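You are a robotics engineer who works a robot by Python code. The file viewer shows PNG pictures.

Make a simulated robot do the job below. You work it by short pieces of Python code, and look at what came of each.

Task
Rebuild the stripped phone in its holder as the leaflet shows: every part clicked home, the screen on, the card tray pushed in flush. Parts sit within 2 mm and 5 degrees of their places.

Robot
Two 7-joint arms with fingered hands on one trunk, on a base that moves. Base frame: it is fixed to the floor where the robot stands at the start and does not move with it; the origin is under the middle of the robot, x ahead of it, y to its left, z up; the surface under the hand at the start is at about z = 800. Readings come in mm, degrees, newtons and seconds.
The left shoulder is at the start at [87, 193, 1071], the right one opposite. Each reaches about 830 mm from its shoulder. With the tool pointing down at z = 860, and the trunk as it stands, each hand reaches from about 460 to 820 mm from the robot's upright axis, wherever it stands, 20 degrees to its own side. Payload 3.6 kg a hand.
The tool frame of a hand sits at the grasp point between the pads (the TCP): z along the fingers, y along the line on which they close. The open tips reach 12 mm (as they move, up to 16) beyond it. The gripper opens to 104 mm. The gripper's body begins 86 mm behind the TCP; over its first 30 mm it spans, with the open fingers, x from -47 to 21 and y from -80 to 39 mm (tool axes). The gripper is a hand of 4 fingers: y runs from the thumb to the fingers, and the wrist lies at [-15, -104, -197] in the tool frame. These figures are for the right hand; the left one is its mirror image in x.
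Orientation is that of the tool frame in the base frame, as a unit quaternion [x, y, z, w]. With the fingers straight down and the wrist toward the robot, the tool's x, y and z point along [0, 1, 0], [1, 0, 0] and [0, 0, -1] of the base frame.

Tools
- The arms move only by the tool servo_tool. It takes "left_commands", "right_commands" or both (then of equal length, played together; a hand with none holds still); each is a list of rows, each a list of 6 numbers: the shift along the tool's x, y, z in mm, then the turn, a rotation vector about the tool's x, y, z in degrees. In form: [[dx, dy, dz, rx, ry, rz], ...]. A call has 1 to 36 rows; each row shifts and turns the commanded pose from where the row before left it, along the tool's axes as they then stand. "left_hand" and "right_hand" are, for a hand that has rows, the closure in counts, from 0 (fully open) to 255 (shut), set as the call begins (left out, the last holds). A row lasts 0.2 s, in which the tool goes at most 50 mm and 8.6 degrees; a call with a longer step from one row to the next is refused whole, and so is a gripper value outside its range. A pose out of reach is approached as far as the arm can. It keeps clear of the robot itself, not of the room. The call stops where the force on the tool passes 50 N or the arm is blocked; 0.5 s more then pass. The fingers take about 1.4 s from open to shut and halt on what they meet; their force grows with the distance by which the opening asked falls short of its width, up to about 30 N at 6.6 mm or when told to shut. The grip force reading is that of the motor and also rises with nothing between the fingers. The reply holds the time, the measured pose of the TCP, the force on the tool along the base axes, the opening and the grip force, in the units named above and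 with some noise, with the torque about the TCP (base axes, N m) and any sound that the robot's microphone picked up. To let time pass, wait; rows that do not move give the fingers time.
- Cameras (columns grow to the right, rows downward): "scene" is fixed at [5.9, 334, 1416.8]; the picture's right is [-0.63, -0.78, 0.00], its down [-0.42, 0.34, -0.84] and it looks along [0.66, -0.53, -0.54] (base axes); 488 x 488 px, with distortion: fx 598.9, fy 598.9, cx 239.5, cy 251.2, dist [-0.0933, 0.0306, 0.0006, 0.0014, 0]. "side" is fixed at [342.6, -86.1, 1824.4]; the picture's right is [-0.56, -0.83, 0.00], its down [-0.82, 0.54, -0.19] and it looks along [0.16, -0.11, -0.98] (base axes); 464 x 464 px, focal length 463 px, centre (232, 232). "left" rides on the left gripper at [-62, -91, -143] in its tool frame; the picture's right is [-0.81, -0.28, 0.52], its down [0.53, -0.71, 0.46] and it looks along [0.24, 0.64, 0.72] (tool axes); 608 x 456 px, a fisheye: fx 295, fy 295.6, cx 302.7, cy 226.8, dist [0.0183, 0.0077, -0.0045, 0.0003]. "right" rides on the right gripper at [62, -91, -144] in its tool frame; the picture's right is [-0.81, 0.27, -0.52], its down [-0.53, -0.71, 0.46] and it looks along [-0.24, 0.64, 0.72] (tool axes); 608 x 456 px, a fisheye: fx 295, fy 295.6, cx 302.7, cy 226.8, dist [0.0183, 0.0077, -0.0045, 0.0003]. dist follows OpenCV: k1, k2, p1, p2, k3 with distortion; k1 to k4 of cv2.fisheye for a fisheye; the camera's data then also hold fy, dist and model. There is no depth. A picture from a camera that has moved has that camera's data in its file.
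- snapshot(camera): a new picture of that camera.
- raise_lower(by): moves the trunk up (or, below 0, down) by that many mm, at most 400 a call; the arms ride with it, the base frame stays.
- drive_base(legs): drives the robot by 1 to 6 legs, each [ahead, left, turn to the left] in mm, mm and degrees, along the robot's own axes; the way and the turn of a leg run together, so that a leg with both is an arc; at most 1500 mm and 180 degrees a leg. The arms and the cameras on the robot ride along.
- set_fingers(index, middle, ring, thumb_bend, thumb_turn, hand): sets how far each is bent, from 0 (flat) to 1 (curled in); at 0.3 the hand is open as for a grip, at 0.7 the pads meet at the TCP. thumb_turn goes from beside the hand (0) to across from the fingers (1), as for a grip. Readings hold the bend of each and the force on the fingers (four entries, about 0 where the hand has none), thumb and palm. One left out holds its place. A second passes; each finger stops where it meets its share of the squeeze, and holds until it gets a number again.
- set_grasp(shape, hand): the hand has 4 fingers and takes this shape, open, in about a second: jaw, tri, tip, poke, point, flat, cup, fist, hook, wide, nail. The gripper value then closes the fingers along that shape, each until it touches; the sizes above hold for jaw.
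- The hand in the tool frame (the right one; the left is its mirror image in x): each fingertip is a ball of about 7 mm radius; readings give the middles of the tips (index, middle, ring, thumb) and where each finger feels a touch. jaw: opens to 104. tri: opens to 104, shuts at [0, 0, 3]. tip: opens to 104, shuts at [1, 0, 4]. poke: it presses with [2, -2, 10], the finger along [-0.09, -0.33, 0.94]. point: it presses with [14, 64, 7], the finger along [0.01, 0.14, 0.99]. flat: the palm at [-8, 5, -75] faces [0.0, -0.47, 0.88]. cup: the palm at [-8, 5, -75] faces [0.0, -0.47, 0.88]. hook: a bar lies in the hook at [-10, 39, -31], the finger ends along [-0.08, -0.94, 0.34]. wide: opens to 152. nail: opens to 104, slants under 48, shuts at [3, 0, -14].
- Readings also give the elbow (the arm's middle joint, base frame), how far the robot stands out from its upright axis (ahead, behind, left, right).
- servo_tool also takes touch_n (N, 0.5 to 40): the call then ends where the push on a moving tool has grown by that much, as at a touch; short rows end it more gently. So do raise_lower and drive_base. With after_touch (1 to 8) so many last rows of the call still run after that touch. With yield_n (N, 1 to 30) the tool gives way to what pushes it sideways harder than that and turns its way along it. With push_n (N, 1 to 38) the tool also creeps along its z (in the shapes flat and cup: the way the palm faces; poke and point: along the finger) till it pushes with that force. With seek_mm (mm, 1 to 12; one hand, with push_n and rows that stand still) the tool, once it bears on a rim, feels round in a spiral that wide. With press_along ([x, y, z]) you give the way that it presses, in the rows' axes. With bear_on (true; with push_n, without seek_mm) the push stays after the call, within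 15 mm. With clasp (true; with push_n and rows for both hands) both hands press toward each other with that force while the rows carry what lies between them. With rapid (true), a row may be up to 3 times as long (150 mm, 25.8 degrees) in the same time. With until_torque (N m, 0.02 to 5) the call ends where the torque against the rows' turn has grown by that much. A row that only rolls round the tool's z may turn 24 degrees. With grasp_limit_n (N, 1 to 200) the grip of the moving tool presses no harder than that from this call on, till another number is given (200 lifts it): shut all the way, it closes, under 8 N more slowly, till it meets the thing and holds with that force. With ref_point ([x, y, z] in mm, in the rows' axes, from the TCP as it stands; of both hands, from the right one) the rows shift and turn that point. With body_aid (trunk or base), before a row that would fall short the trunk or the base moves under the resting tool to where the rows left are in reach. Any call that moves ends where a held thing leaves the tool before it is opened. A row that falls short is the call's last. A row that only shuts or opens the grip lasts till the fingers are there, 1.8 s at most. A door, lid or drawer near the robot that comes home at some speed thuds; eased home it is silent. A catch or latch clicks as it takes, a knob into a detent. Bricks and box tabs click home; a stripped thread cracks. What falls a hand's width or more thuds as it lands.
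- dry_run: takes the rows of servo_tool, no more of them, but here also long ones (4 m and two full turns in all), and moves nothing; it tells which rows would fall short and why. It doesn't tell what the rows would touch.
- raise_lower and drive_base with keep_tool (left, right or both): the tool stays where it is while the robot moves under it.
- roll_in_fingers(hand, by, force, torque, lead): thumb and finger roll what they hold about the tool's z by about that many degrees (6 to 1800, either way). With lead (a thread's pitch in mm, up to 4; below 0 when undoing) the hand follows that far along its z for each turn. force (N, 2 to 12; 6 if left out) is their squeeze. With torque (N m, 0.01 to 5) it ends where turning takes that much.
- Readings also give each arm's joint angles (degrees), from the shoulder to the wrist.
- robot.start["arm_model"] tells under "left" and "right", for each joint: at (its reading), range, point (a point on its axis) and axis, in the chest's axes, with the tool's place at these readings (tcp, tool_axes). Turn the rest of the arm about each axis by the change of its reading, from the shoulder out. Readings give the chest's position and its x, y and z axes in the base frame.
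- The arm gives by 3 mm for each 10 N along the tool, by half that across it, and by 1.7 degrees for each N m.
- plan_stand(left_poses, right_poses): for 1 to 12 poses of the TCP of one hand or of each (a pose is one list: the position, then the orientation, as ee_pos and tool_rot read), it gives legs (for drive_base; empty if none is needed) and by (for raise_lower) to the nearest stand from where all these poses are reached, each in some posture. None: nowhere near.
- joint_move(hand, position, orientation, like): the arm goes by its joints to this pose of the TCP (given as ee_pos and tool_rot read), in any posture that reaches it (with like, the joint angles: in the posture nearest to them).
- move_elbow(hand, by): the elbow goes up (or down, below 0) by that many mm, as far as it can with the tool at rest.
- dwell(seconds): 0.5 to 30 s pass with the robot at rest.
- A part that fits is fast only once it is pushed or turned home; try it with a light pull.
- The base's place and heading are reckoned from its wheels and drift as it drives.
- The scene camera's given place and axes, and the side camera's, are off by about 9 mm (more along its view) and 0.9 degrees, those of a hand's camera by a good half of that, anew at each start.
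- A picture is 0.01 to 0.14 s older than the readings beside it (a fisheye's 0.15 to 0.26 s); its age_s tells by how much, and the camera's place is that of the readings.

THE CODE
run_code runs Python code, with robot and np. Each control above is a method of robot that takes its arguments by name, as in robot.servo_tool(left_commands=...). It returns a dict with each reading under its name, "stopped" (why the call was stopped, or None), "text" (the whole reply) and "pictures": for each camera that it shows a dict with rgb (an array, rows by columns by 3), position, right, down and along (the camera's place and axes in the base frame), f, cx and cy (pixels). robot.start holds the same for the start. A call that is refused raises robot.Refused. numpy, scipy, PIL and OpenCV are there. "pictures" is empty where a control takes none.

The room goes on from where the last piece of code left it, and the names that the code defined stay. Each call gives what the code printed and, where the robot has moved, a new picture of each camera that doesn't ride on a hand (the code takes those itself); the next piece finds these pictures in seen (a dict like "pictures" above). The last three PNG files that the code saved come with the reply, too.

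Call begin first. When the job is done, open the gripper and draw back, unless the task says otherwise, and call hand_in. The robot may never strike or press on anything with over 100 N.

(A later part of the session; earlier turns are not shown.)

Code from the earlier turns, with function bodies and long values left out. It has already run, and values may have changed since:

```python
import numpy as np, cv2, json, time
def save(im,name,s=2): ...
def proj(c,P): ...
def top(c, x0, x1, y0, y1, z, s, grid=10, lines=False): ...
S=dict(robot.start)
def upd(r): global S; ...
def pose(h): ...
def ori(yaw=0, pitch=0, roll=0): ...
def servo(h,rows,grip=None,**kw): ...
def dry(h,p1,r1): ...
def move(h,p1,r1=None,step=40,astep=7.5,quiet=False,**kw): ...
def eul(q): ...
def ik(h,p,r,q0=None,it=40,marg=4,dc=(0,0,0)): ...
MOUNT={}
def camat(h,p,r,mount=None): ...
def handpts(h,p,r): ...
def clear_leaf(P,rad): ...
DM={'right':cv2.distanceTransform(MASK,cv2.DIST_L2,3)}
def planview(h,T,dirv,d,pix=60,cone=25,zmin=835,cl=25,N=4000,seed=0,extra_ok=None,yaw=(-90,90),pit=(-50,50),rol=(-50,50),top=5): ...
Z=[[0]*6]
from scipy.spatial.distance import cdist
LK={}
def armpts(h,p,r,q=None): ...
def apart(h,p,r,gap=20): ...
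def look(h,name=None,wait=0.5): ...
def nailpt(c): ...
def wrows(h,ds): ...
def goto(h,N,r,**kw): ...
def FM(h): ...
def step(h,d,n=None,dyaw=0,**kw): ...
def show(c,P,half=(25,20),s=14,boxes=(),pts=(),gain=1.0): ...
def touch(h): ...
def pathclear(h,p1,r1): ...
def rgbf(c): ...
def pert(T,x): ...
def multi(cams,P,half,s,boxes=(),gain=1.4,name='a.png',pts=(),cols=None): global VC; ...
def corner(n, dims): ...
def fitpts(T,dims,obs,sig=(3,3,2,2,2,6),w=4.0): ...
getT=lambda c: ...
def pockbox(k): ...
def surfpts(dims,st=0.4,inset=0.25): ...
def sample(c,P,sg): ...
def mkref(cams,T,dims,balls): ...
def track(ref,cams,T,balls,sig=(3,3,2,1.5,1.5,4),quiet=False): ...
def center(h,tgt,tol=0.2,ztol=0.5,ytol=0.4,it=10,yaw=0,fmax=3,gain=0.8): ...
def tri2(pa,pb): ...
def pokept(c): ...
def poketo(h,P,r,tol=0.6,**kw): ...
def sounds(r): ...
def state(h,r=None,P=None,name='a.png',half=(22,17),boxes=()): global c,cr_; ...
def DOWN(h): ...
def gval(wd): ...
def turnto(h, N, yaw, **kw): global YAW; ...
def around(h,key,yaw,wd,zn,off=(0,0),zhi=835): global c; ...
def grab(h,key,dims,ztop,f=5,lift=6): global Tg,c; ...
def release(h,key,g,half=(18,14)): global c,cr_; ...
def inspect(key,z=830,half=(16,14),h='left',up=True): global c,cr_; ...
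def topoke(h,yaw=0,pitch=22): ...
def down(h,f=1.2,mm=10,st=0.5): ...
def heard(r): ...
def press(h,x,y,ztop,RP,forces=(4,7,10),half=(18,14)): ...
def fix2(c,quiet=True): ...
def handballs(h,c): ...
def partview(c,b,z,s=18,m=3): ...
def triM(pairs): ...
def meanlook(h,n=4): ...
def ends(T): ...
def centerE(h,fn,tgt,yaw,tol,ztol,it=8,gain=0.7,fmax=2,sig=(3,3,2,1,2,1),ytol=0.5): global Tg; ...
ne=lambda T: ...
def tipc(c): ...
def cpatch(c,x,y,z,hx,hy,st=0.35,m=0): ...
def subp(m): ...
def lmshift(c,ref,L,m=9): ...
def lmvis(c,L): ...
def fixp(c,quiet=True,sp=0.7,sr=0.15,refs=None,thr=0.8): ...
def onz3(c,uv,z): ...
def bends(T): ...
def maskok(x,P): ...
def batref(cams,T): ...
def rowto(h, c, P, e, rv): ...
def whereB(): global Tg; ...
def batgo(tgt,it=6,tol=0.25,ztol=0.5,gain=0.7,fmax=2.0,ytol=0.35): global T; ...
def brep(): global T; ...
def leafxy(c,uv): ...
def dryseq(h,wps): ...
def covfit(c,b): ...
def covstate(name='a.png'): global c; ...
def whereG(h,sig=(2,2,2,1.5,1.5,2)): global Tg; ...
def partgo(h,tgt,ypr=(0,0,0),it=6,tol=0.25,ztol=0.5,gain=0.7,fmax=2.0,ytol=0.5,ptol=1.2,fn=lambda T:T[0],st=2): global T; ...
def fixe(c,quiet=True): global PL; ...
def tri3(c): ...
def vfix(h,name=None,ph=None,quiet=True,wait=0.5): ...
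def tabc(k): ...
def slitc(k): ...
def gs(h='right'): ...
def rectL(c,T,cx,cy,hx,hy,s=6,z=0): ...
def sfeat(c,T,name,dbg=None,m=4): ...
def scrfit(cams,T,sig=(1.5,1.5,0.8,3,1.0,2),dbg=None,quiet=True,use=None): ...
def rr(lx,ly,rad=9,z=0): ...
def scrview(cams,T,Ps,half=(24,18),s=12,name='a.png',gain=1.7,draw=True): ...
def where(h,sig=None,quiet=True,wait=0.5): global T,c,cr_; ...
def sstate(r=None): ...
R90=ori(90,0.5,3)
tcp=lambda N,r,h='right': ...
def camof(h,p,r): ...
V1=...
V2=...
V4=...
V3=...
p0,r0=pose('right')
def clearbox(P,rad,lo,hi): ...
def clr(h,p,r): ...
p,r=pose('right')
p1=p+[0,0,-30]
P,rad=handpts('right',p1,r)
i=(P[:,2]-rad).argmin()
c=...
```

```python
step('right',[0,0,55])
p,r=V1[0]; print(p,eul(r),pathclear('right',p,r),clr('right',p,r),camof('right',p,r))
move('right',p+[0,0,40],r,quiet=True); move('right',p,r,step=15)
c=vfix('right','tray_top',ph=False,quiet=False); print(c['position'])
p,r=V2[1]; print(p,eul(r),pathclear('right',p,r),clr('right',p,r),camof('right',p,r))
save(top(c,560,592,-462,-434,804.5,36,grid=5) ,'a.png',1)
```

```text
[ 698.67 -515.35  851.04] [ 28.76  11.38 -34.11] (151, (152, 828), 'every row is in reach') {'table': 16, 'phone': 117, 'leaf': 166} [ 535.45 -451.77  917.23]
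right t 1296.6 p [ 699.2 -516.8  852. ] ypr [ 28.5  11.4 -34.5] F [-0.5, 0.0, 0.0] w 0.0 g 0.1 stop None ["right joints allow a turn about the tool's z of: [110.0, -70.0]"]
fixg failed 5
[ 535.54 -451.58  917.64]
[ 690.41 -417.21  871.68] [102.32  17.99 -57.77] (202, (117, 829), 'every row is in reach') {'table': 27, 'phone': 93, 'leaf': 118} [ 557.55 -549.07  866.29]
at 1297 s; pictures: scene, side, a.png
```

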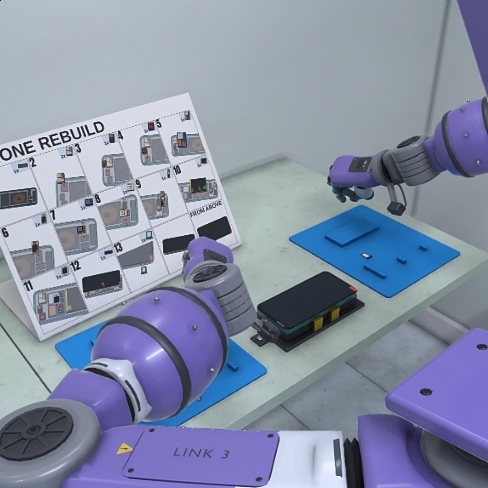

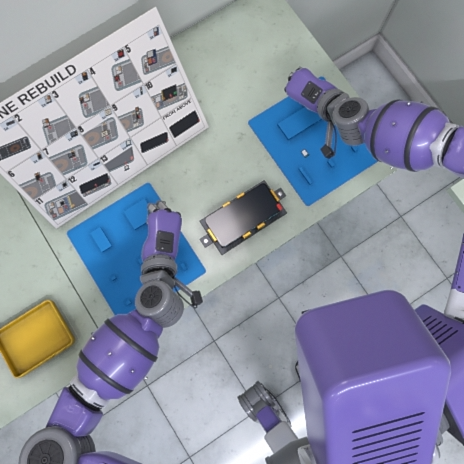

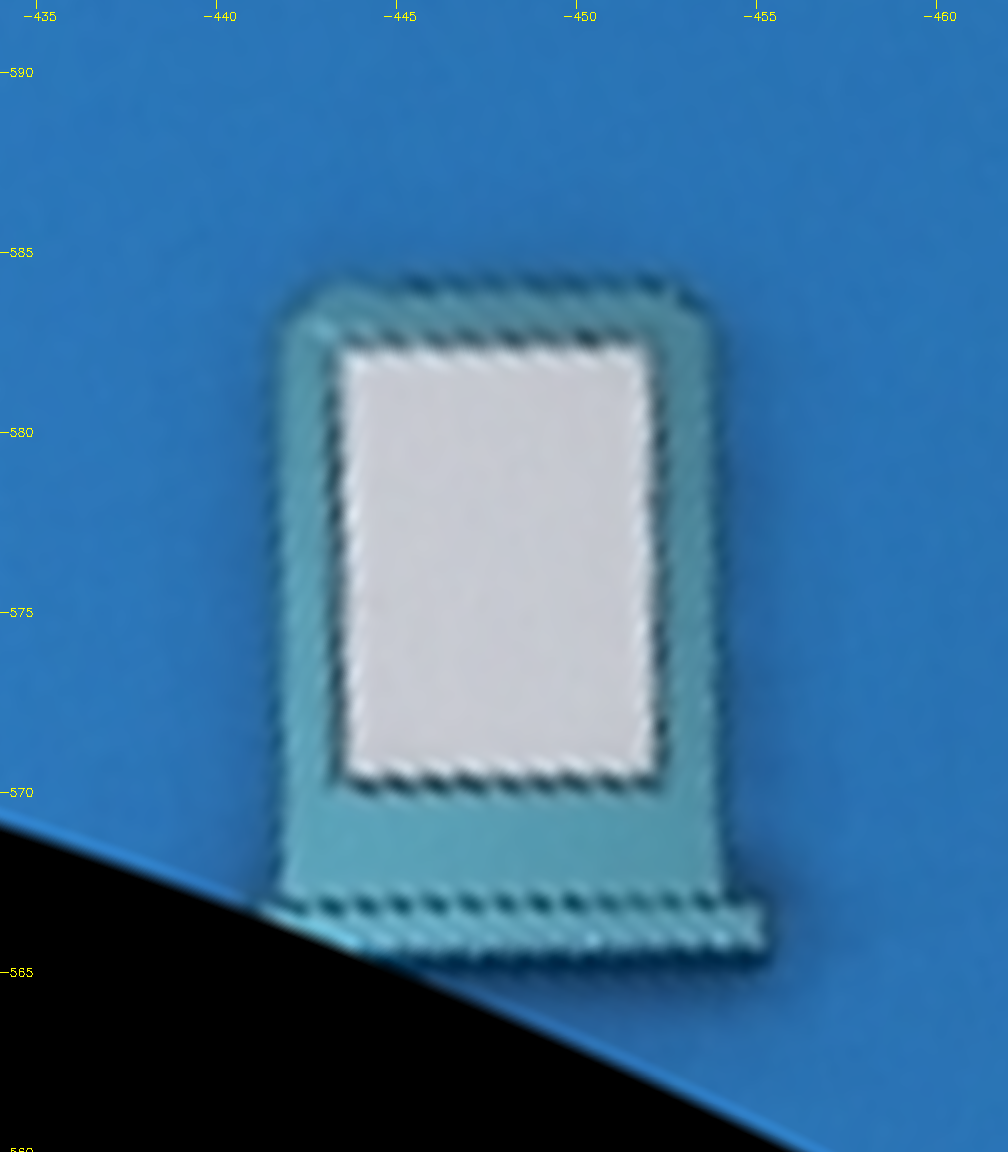

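```python
p,r=V2[1]
step('right',[0,0,30])
move('right',p+[0,0,15],r,quiet=True); move('right',p+[0,0,-15],r,step=10,touch_n=4)
print(clr('right',*pose('right')))
c=vfix('right','tray_side',ph=False,quiet=False); print(c['position'],S['right_joint angles'])
multi([c],[575,-448,804],(16,9),40,gain=1.5); save(c['rgb'],'b.png',2)
```

```text
right t 1302.3 p [ 687.1 -416.7  857. ] ypr [102.1  18.1 -57.7] F [0.3, 0.1, 0.0] w 0.0 g 0.0 stop None ["right joints allow a turn about the tool's z of: [130.0, -190.0]"]
{'table': 13, 'phone': 82, 'leaf': 113}
fixg failed 1
[ 553.91 -548.07  852.35] [-58.4, 127.4, 62.6, 57.3, 17.6, 54.4, 12.6]
at 1303 s; pictures: scene, side, a.png, b.png
```

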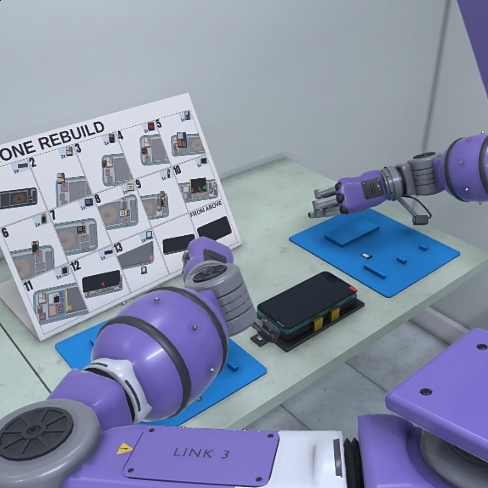

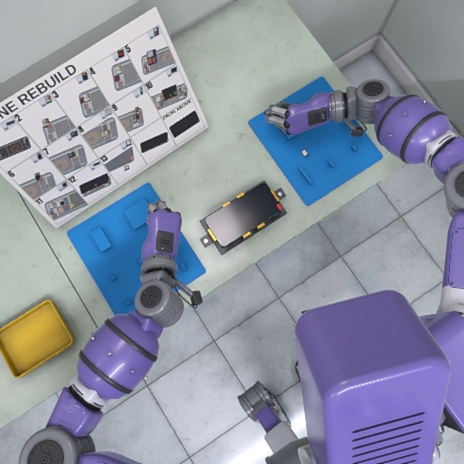

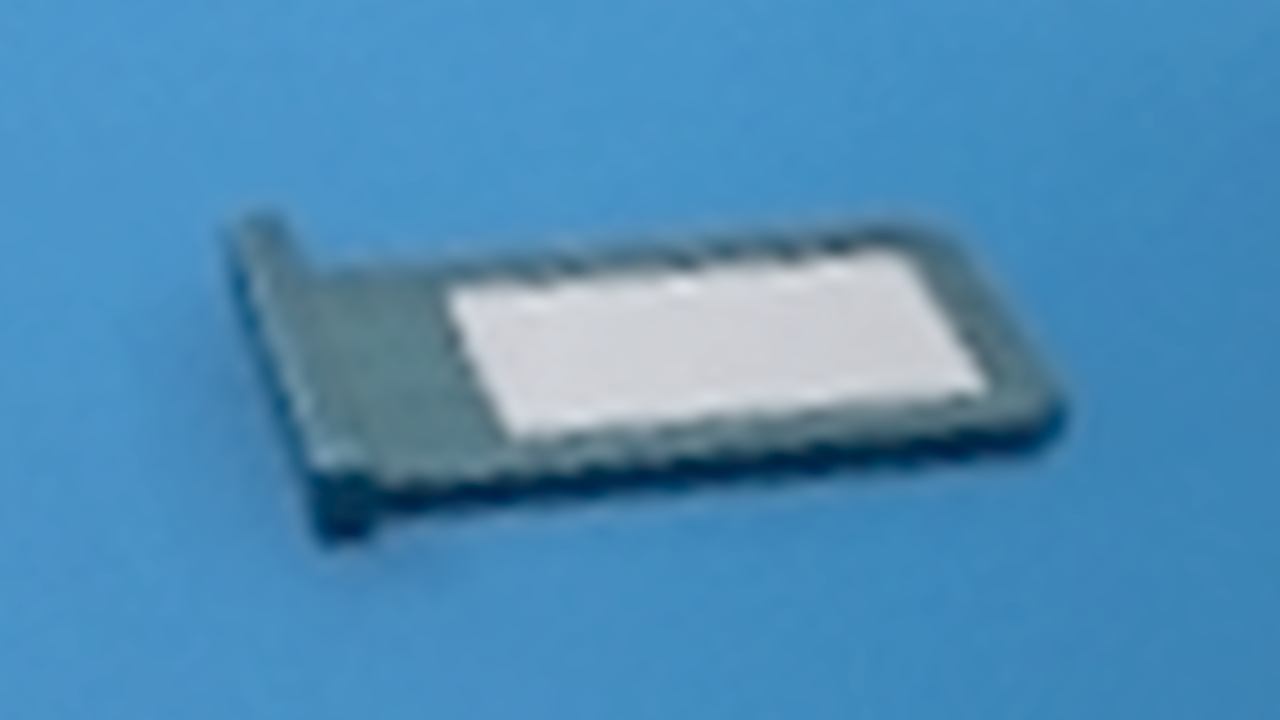

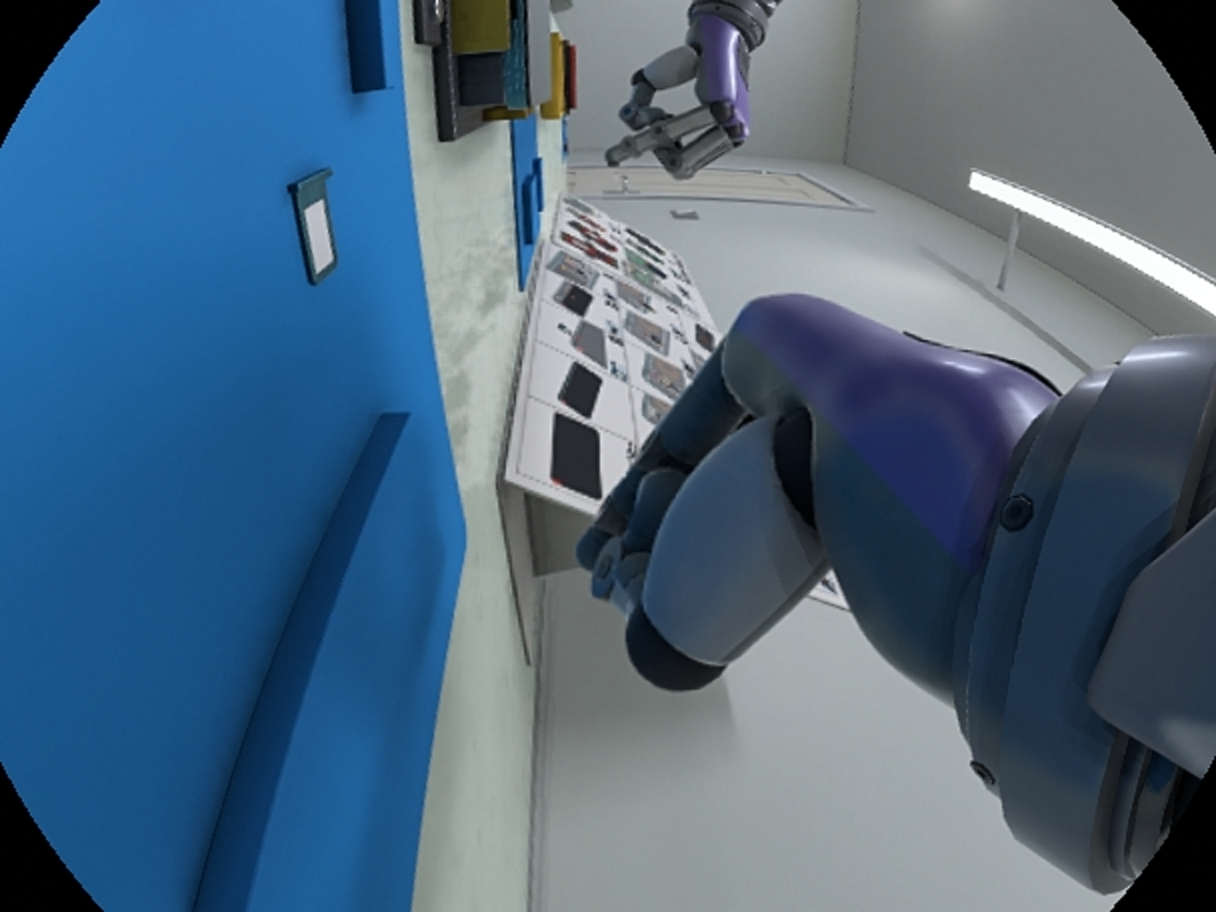

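```python
step('right',[0,0,45])
move('right',tcp([571,-448,880],R90),R90)
print(S['right_joint angles'])
SLOT=np.array([488.6,-297.8,827.2])
okR=apart('right',tcp([470,-298,827],R90),R90,12)
for dv,d in(([1,-0.45,-0.3],120),([1,-0.45,-0.3],145),([1,-0.2,-0.3],160)):
    print(dv,d); V3=planview('left',SLOT,dv,d,pix=25,cone=18,zmin=838,top=4,pit=(-30,100),rol=(-20,110),yaw=(-110,30),N=15000,extra_ok=okR)
    for p,r in V3: print('   cam',camof('left',p,r),clr('left',p,r),dry('left',p,r).split('\n')[0][:80])
```

```text
right t 1306.2 p [ 575.6 -446.4  873.3] ypr [90.3  0.8  2.9] F [0.0, -0.1, 1.3] w 0.0 g 0.1 stop None ["right joints allow a turn about the tool's z of: [70.0, -20.0]"]
[-32.0, 140.1, 30.8, 54.9, -9.1, 77.6, 76.4]
[1, -0.45, -0.3] 120
[ 568.65 -194.55  888.07] [-44.  36.  50.] [523. 111.] 13 [100.  15. -93. 113. -21. -91.  51.]
[ 572.18 -204.64  896.1 ] [-43.  39.  46.] [552. 160.] 16 [100.  15. -91. 113. -22. -89.  54.]
[ 552.56 -179.62  907.1 ] [-40.  38.  58.] [545.  88.] 9 [ 101.   11.  -96.  113.  -27. -105.   48.]
[ 571.06 -196.92  926.6 ] [-57.  36.  68.] [553.  66.] 18 [103.  15. -96. 114. -30. -90.  44.]
   cam [ 398.44 -235.2   875.71] {'table': 30, 'phone': 8, 'leaf': 178} every row is in reach
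   cam [ 400.88 -241.24  886.42] {'table': 36, 'phone': 14, 'leaf': 182} every row is in reach
   cam [ 392.56 -243.96  874.92] {'table': 32, 'phone': 27, 'leaf': 200} every row is in reach
   cam [ 405.79 -225.36  875.11] {'table': 31, 'phone': 47, 'leaf': 203} every row is in reach
[1, -0.45, -0.3] 145
[ 549.86 -181.51  898.18] [-44.  36.  50.] [523. 111.] 13 [100.  18. -93. 119. -21. -95.  50.]
[ 543.21 -218.16  921.93] [-64.  41.  63.] [525. 169.] 9 [ 98.  19. -95. 119. -34. -83.  47.]
[ 553.9  -192.86  908.44] [-43.  39.  46.] [552. 160.] 16 [100.  17. -91. 119. -21. -92.  53.]
[ 534.68 -236.83  936.13] [-59.  48.  58.] [551. 262.] 11 [ 97.  14. -93. 118. -37. -87.  52.]
   cam [ 379.66 -222.16  885.81] {'table': 40, 'phone': 20, 'leaf': 199} every row is in reach
   cam [ 374.15 -222.91  875.34] {'table': 38, 'phone': 39, 'leaf': 231} every row is in reach
   cam [ 382.61 -229.45  898.75] {'table': 48, 'phone': 26, 'leaf': 204} every row is in reach
   cam [ 366.14 -251.96  889.87] {'table': 54, 'phone': 47, 'leaf': 243} every row is in reach
[1, -0.2, -0.3] 160
[ 510.83 -225.    916.13] [-47.  41.  54.] [502. 225.] 5 [  99.    8.  -97.  118.  -30. -104.   48.]
[ 510.67 -199.33  888.29] [-32.  37.  41.] [484. 183.] 8 [  98.    9.  -94.  119.  -21. -109.   55.]
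[ 522.82 -204.63  905.53] [-44.  36.  50.] [500. 177.] 12 [ 101.   12.  -95.  120.  -21. -102.   49.]
[ 527.57 -216.97  915.2 ] [-43.  39.  46.] [519. 222.] 15 [101.  12. -93. 120. -21. -99.  52.]
   cam [ 343.13 -266.92  886.23] {'table': 54, 'phone': 32, 'leaf': 248} every row is in reach
   cam [ 346.49 -261.08  890.9 ] {'table': 29, 'phone': 10, 'leaf': 224} every row is in reach
   cam [ 352.62 -245.28  893.17] {'table': 48, 'phone': 26, 'leaf': 227} every row is in reach
   cam [ 356.28 -253.56  905.52] {'table': 55, 'phone': 33, 'leaf': 230} every row is in reach
at 1306 s; pictures: scene, side
```

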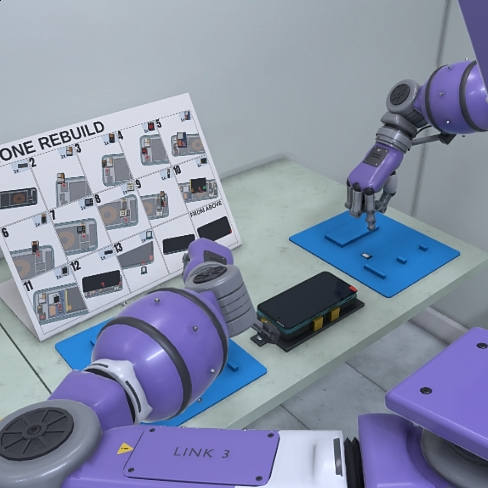

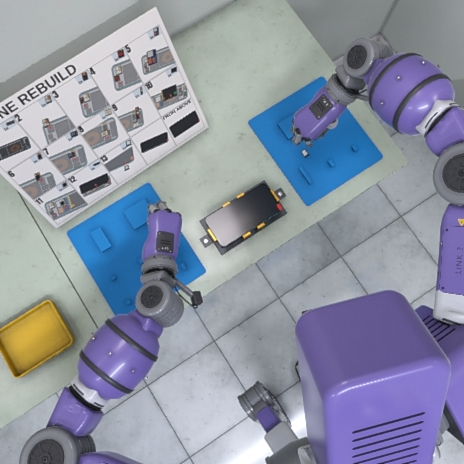

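```python
print([j['range'] for j in robot.start['arm_model']['left']['joints']] if 'joints' in robot.start['arm_model']['left'] else robot.start['arm_model']['left'].keys())
upd(robot.set_grasp(shape='nail',hand='right')); servo('right',Z*3,grip=gval(14),grasp_limit_n=7)
RA=[armpts('right',tcp(N,R90),R90) for N in([462,-298,827],[482,-298,827],[462,-298,845])]
RA=(np.vstack([a for a,b in RA]),np.concatenate([b for a,b in RA]))
rs=np.random.RandomState(1); out=[]
for i in range(60000):
    cam=np.array([rs.uniform(345,420),rs.uniform(-290,-225),rs.uniform(845,895)]); ypr=(rs.uniform(-70,-15),rs.uniform(20,65),rs.uniform(30,80))
    r=ori(*ypr); p=cam-r.apply(MOUNT['left'][0]); P,rad=handpts('left',p,r)
    if clearbox(P,rad,[482,-331,800],[571,-157,833.5])<15 or clearbox(P,rad,[400,-700,700],[1000,700,811.5])<12: continue
    k=camat('left',p,r); uv=proj(k,SLOT+[-6,0,0])
    if not(0<=uv[0]<607 and 0<=uv[1]<455) or DM['left'][int(uv[1]),int(uv[0])]<55: continue
    g=(cdist(P,RA[0])-rad[:,None]-RA[1][None]).min()
    if g<12: continue
    d=cam-SLOT; lat=np.degrees(np.arctan2(d[1],-d[0])); el=np.degrees(np.arcsin(d[2]/np.linalg.norm(d)))
    out.append((np.linalg.norm(d)+2*max(0,lat-12)+1.5*abs(el-17),p,r,ypr,cam,lat,el,g,uv))
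out.sort(key=lambda x:x[0]); V3=[]
for o in out[:200]:
    q,ok,pts=ik('left',o[1],o[2])
    if ok and q[1]>6:
        V3.append((o[1],o[2])); print(round(o[0]),o[1].round(),np.round(o[3]),'cam',o[4].round(),'lat el gap',round(o[5]),round(o[6]),round(o[7]),o[8].round(),q.round())
    if len(V3)>=6: break
```

```text
dict_keys(['at', 'range', 'point', 'axis', 'slides', 'tcp', 'tool_axes'])
155 [ 509. -187.  910.] [-36.  51.  52.] cam [ 354. -259.  871.] lat el gap 16 17 12 [547. 179.] [ 78.   9. -84. 116. -54. -99.  42.]
159 [ 500. -197.  924.] [-45.  47.  63.] cam [ 346. -261.  871.] lat el gap 14 17 13 [539. 172.] [ 75.   7. -82. 117. -58. -94.  30.]
160 [ 512. -174.  908.] [-31.  44.  53.] cam [ 361. -257.  877.] lat el gap 18 20 15 [549. 131.] [  80.    7.  -82.  116.  -49. -105.   35.]
162 [ 513. -202.  917.] [-47.  53.  56.] cam [ 353. -254.  867.] lat el gap 18 15 12 [542. 207.] [  91.   12.  -96.  117.  -48. -100.   53.]
163 [ 502. -196.  926.] [-46.  47.  63.] cam [ 346. -257.  872.] lat el gap 16 17 15 [543. 171.] [ 76.   8. -82. 117. -57. -94.  32.]
163 [ 494. -218.  935.] [-62.  53.  76.] cam [ 345. -263.  854.] lat el gap 14 10 15 [546. 219.] [  91.    9. -100.  115.  -57. -102.   46.]
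at 1310 s; pictures: scene, side
```

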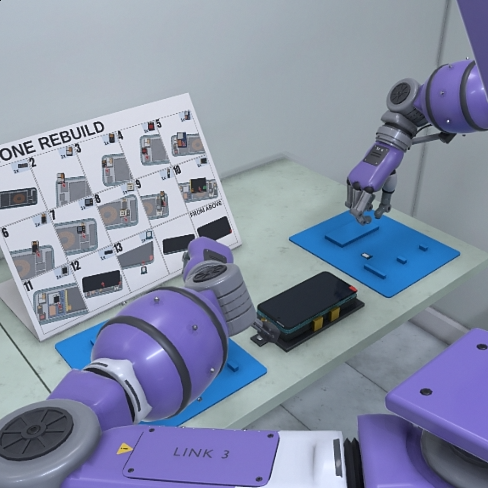

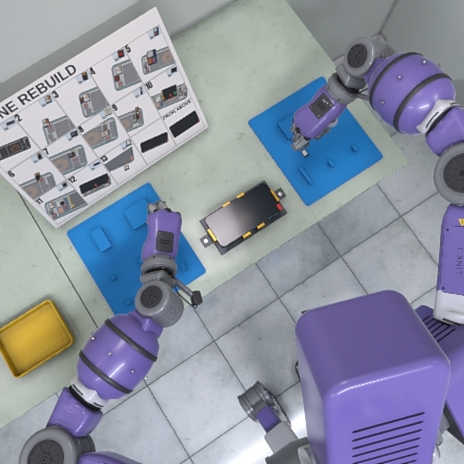

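```python
p,r=V3[3]; p=p+[2,6,0]
p0,r0=pose('left')
print(dryseq('left',[(p0+[0,0,50],r0),(p+[0,0,30],r),(p,r)]).split('\n')[0], clr('left',p,r))
move('left',p0+[0,0,50],r0,quiet=True); move('left',p+[0,0,30],r,quiet=True); move('left',p,r,step=10,touch_n=5)
print(S['left_joint angles'])
cl=look('left','slot_L'); print(cl['position'])
save(cl['rgb'],'b.png',2); multi([cl],SLOT,(22,12),28,gain=1.7,pts=[SLOT])
```

```text
every row is in reach {'table': 42, 'phone': 25, 'leaf': 254}
left t 1313.8 p [ 515.5 -196.6  915.9] ypr [-46.9  53.2  56.4] F [-1.1, 0.4, 0.0] w 0.0 g 0.0 stop None ["left joints allow a turn about the tool's z of: [210.0, -100.0]"]
[90.2, 13.4, -95.1, 118.0, -48.6, -99.3, 52.8]
[ 354.24 -248.24  865.8 ]
at 1314 s; pictures: scene, side, b.png, a.png
```

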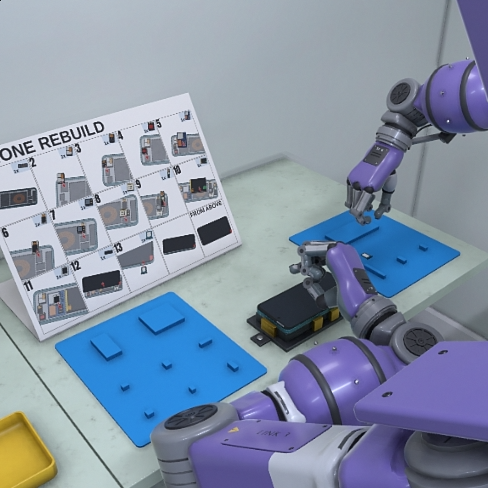

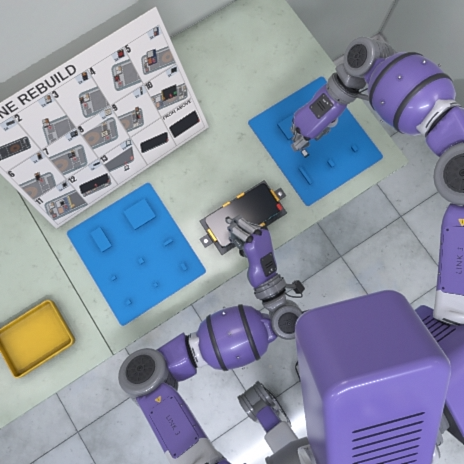

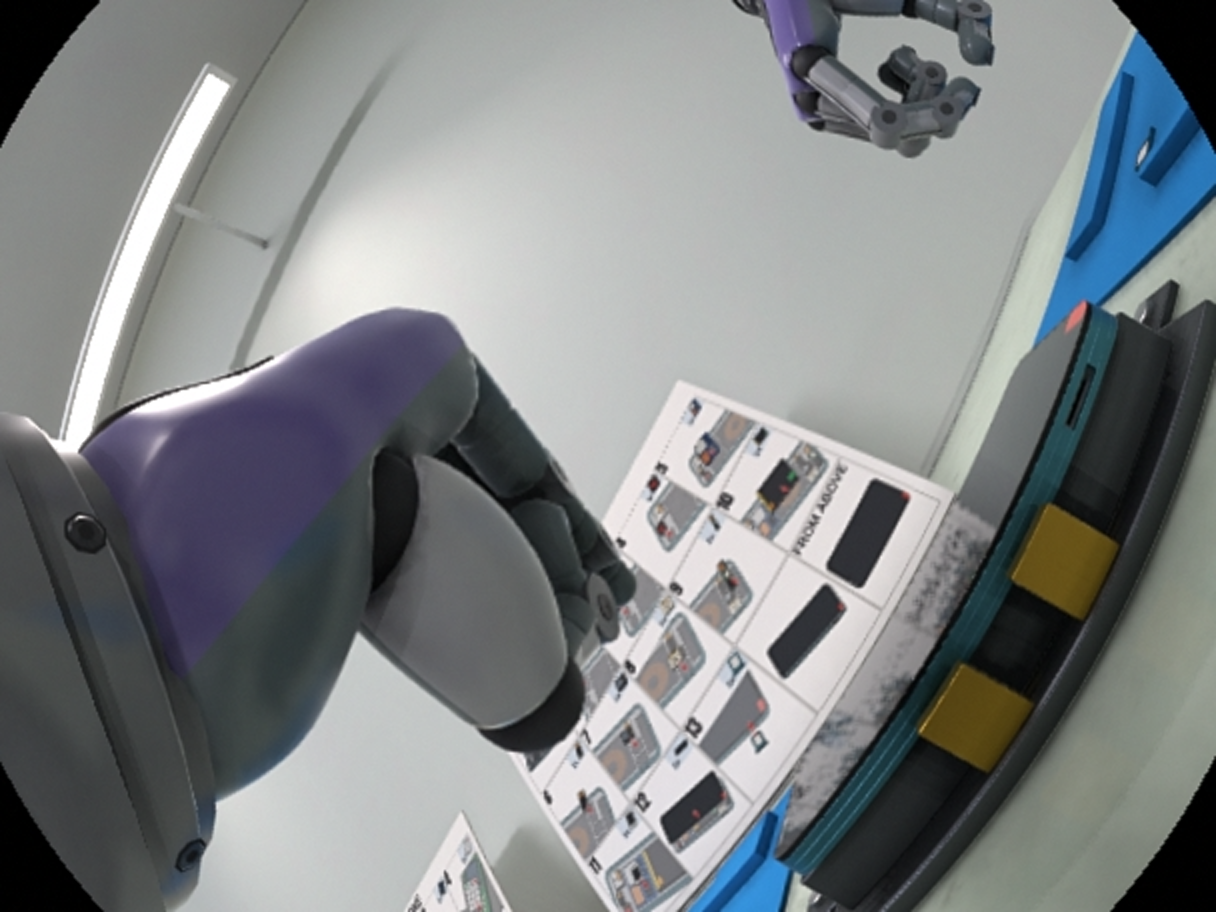

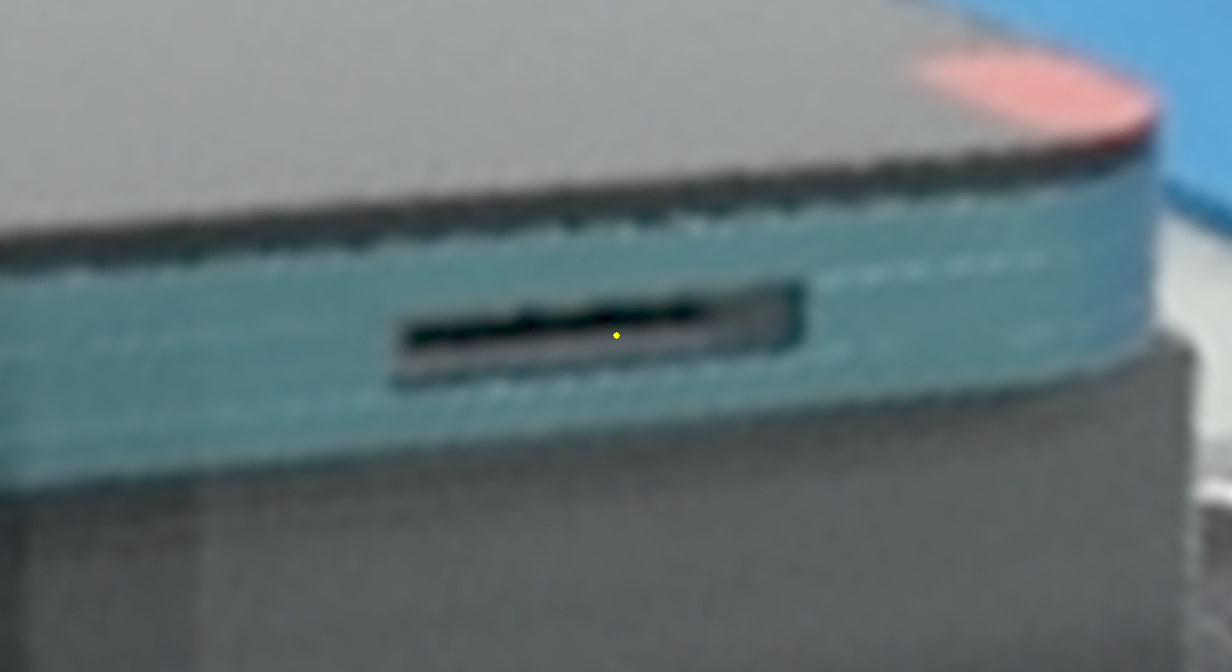

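```python
W=[[480,-400,850],[462,-345,832],[464,-297.5,827]]
print(dryseq('right',[(tcp(N,R90),R90) for N in W]+[(tcp([484,-297.5,827],R90),R90)]))
for N in W[:2]: print(pathclear('right',tcp(N,R90),R90)); goto('right',N,R90,quiet=True)
print(pathclear('right',tcp(W[2],R90),R90))
goto('right',W[2],R90,step=5,touch_n=2)
print(S['right_joint angles'],S['right_fingertips'])
c=look('right','ins0_R'); cl=look('left','ins0_L',wait=0); print(nailpt(c))
save(np.vstack([c['rgb'],cl['rgb']]),'b.png',2); multi([c,cl],nailpt(c)+[8,0,3],(26,24),14,gain=1.7,pts=[SLOT,nailpt(c)])
```

```text
every row is in reach
right fingertips at the last pose, as now bent (base frame): [[483.0, -284.0, 835.0], [497.0, -302.0, 867.0], [513.0, -305.0, 875.0], [484.0, -313.0, 836.0]]
(88, (183, 830), 'every row is in reach')
(49, (243, 812), 'every row is in reach')
(22, (246, 807), 'every row is in reach')
right t 1318.8 p [ 463.6 -295.6  819.8] ypr [90.3  0.5  3.1] F [-0.1, -0.4, -0.1] w 14.3 g 0.0 stop None ["right joints allow a turn about the tool's z of: [140.0, -80.0]"]
[-20.5, 138.8, 26.5, 104.2, -14.8, 38.3, 91.0] [[2.6, 14.2, -13.6], [-8.9, -3.4, -47.1], [-25.8, -6.3, -55.0], [2.1, -15.1, -14.4]]
[ 461.09 -296.32  826.43]
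at 1319 s; pictures: scene, side, b.png, a.png
```

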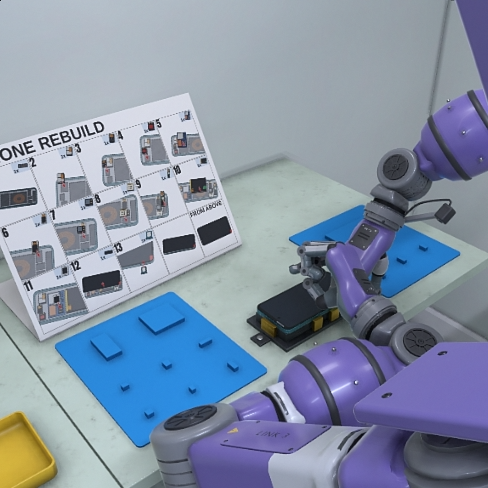

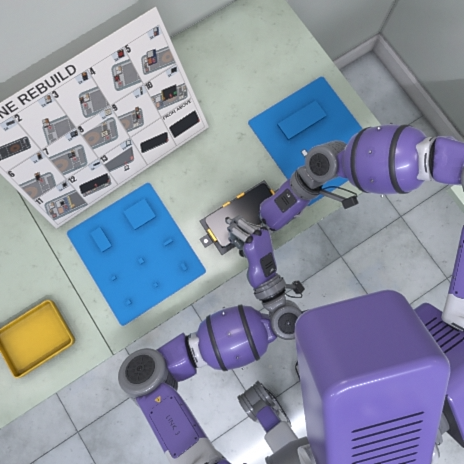

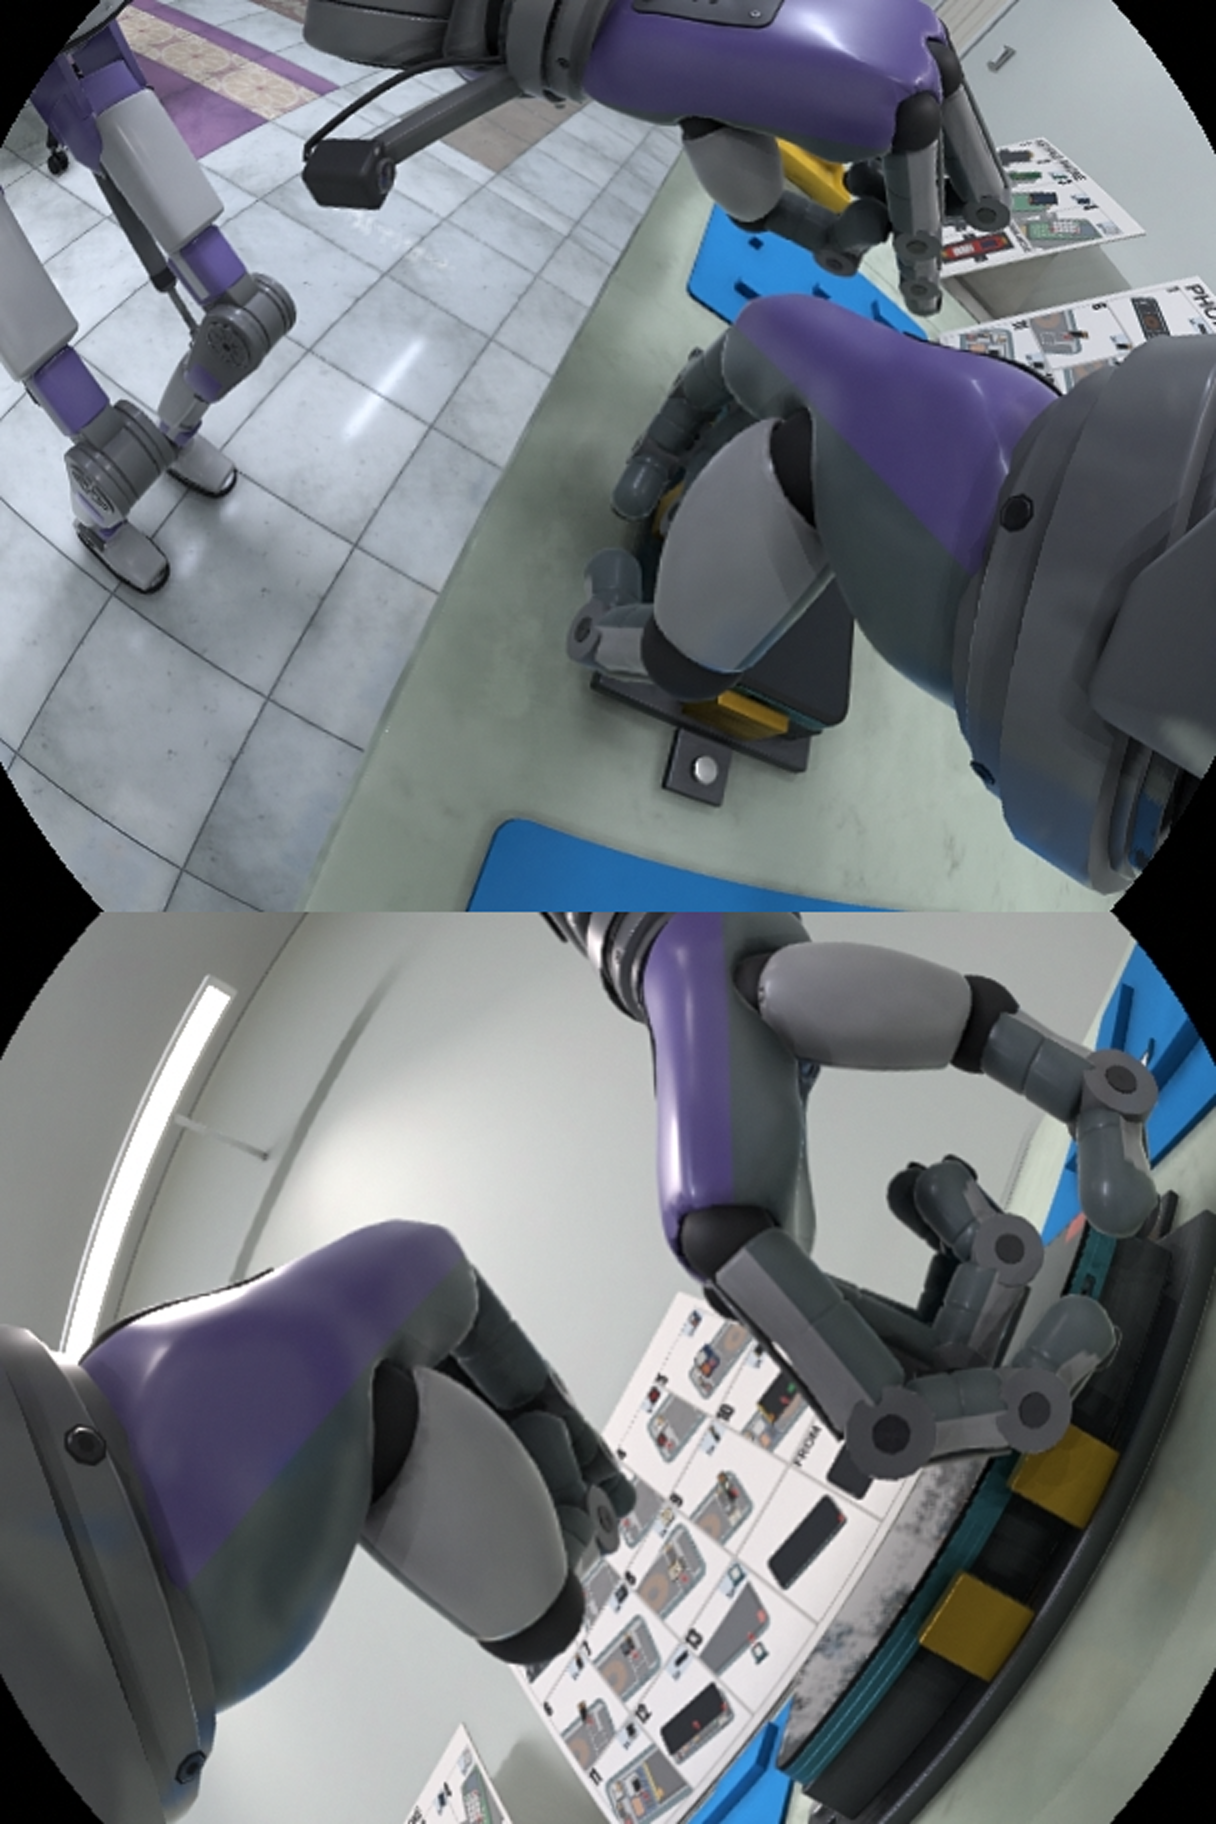

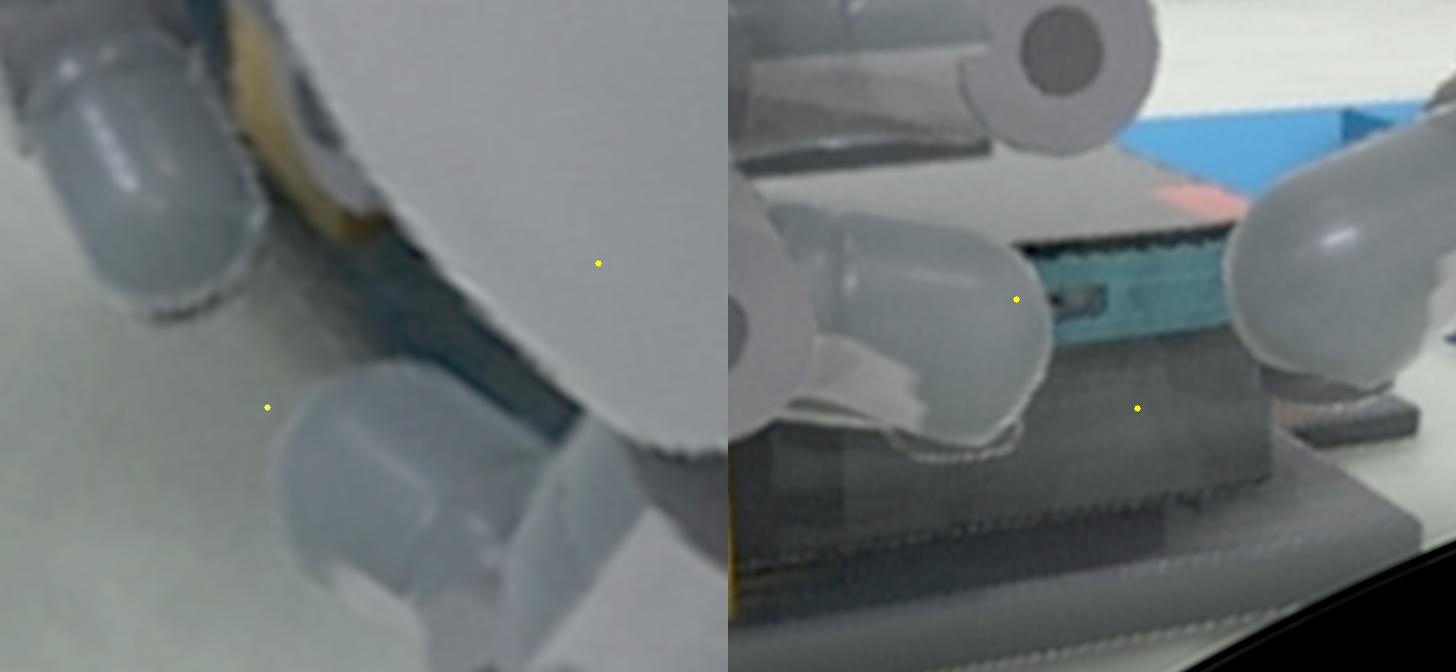

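```python
servo('right',Z*3,grip=gval(7.2))
c=look('right'); print(nailpt(c),S['right_width'],S['right_fingertips'])
goto('right',[473,-297.3,826.6],R90,step=3,touch_n=2,quiet=True)
c=look('right'); print(nailpt(c),FM('right'))
cl1=look('left',wait=0); N1=nailpt(c)
r=servo('right',wrows('right',[[0.5,0,0]]*22),touch_n=1.2); 
c=look('right'); print(nailpt(c),FM('right'),S['right_finger forces'],touch('right'),r['stopped'])
cl=look('left',wait=0)
multi([cl1,cl],[482,-295,829],(30,18),12,gain=1.8,pts=[SLOT,N1,nailpt(c)])
save(c['rgb'],'b.png',2)
r=step('right',[-15,0,0],n=5)
```

```text
[ 461.1  -296.36  826.49] 7.7 [[3.8, 11.3, -12.1], [-8.9, -3.4, -47.1], [-25.8, -6.3, -55.0], [3.2, -11.9, -15.2]]
[ 475.52 -299.23  826.63] [ 0.05 -0.25  0.15]
[ 481.53 -298.1   825.92] [-1.03 -0.59  0.25] [0.0, 0.1, 0.0, 0.0, 1.2, 0.0] ['right_touch: [-, -, -, [-5.5, -15.0, -12.4]]'] stopped in row 17 (right hand): the force on the tool changed by as much as was asked; the commanded pose now lies on the row's line, as far along as the tool got
at 1329 s; pictures: scene, side, a.png, b.png
```

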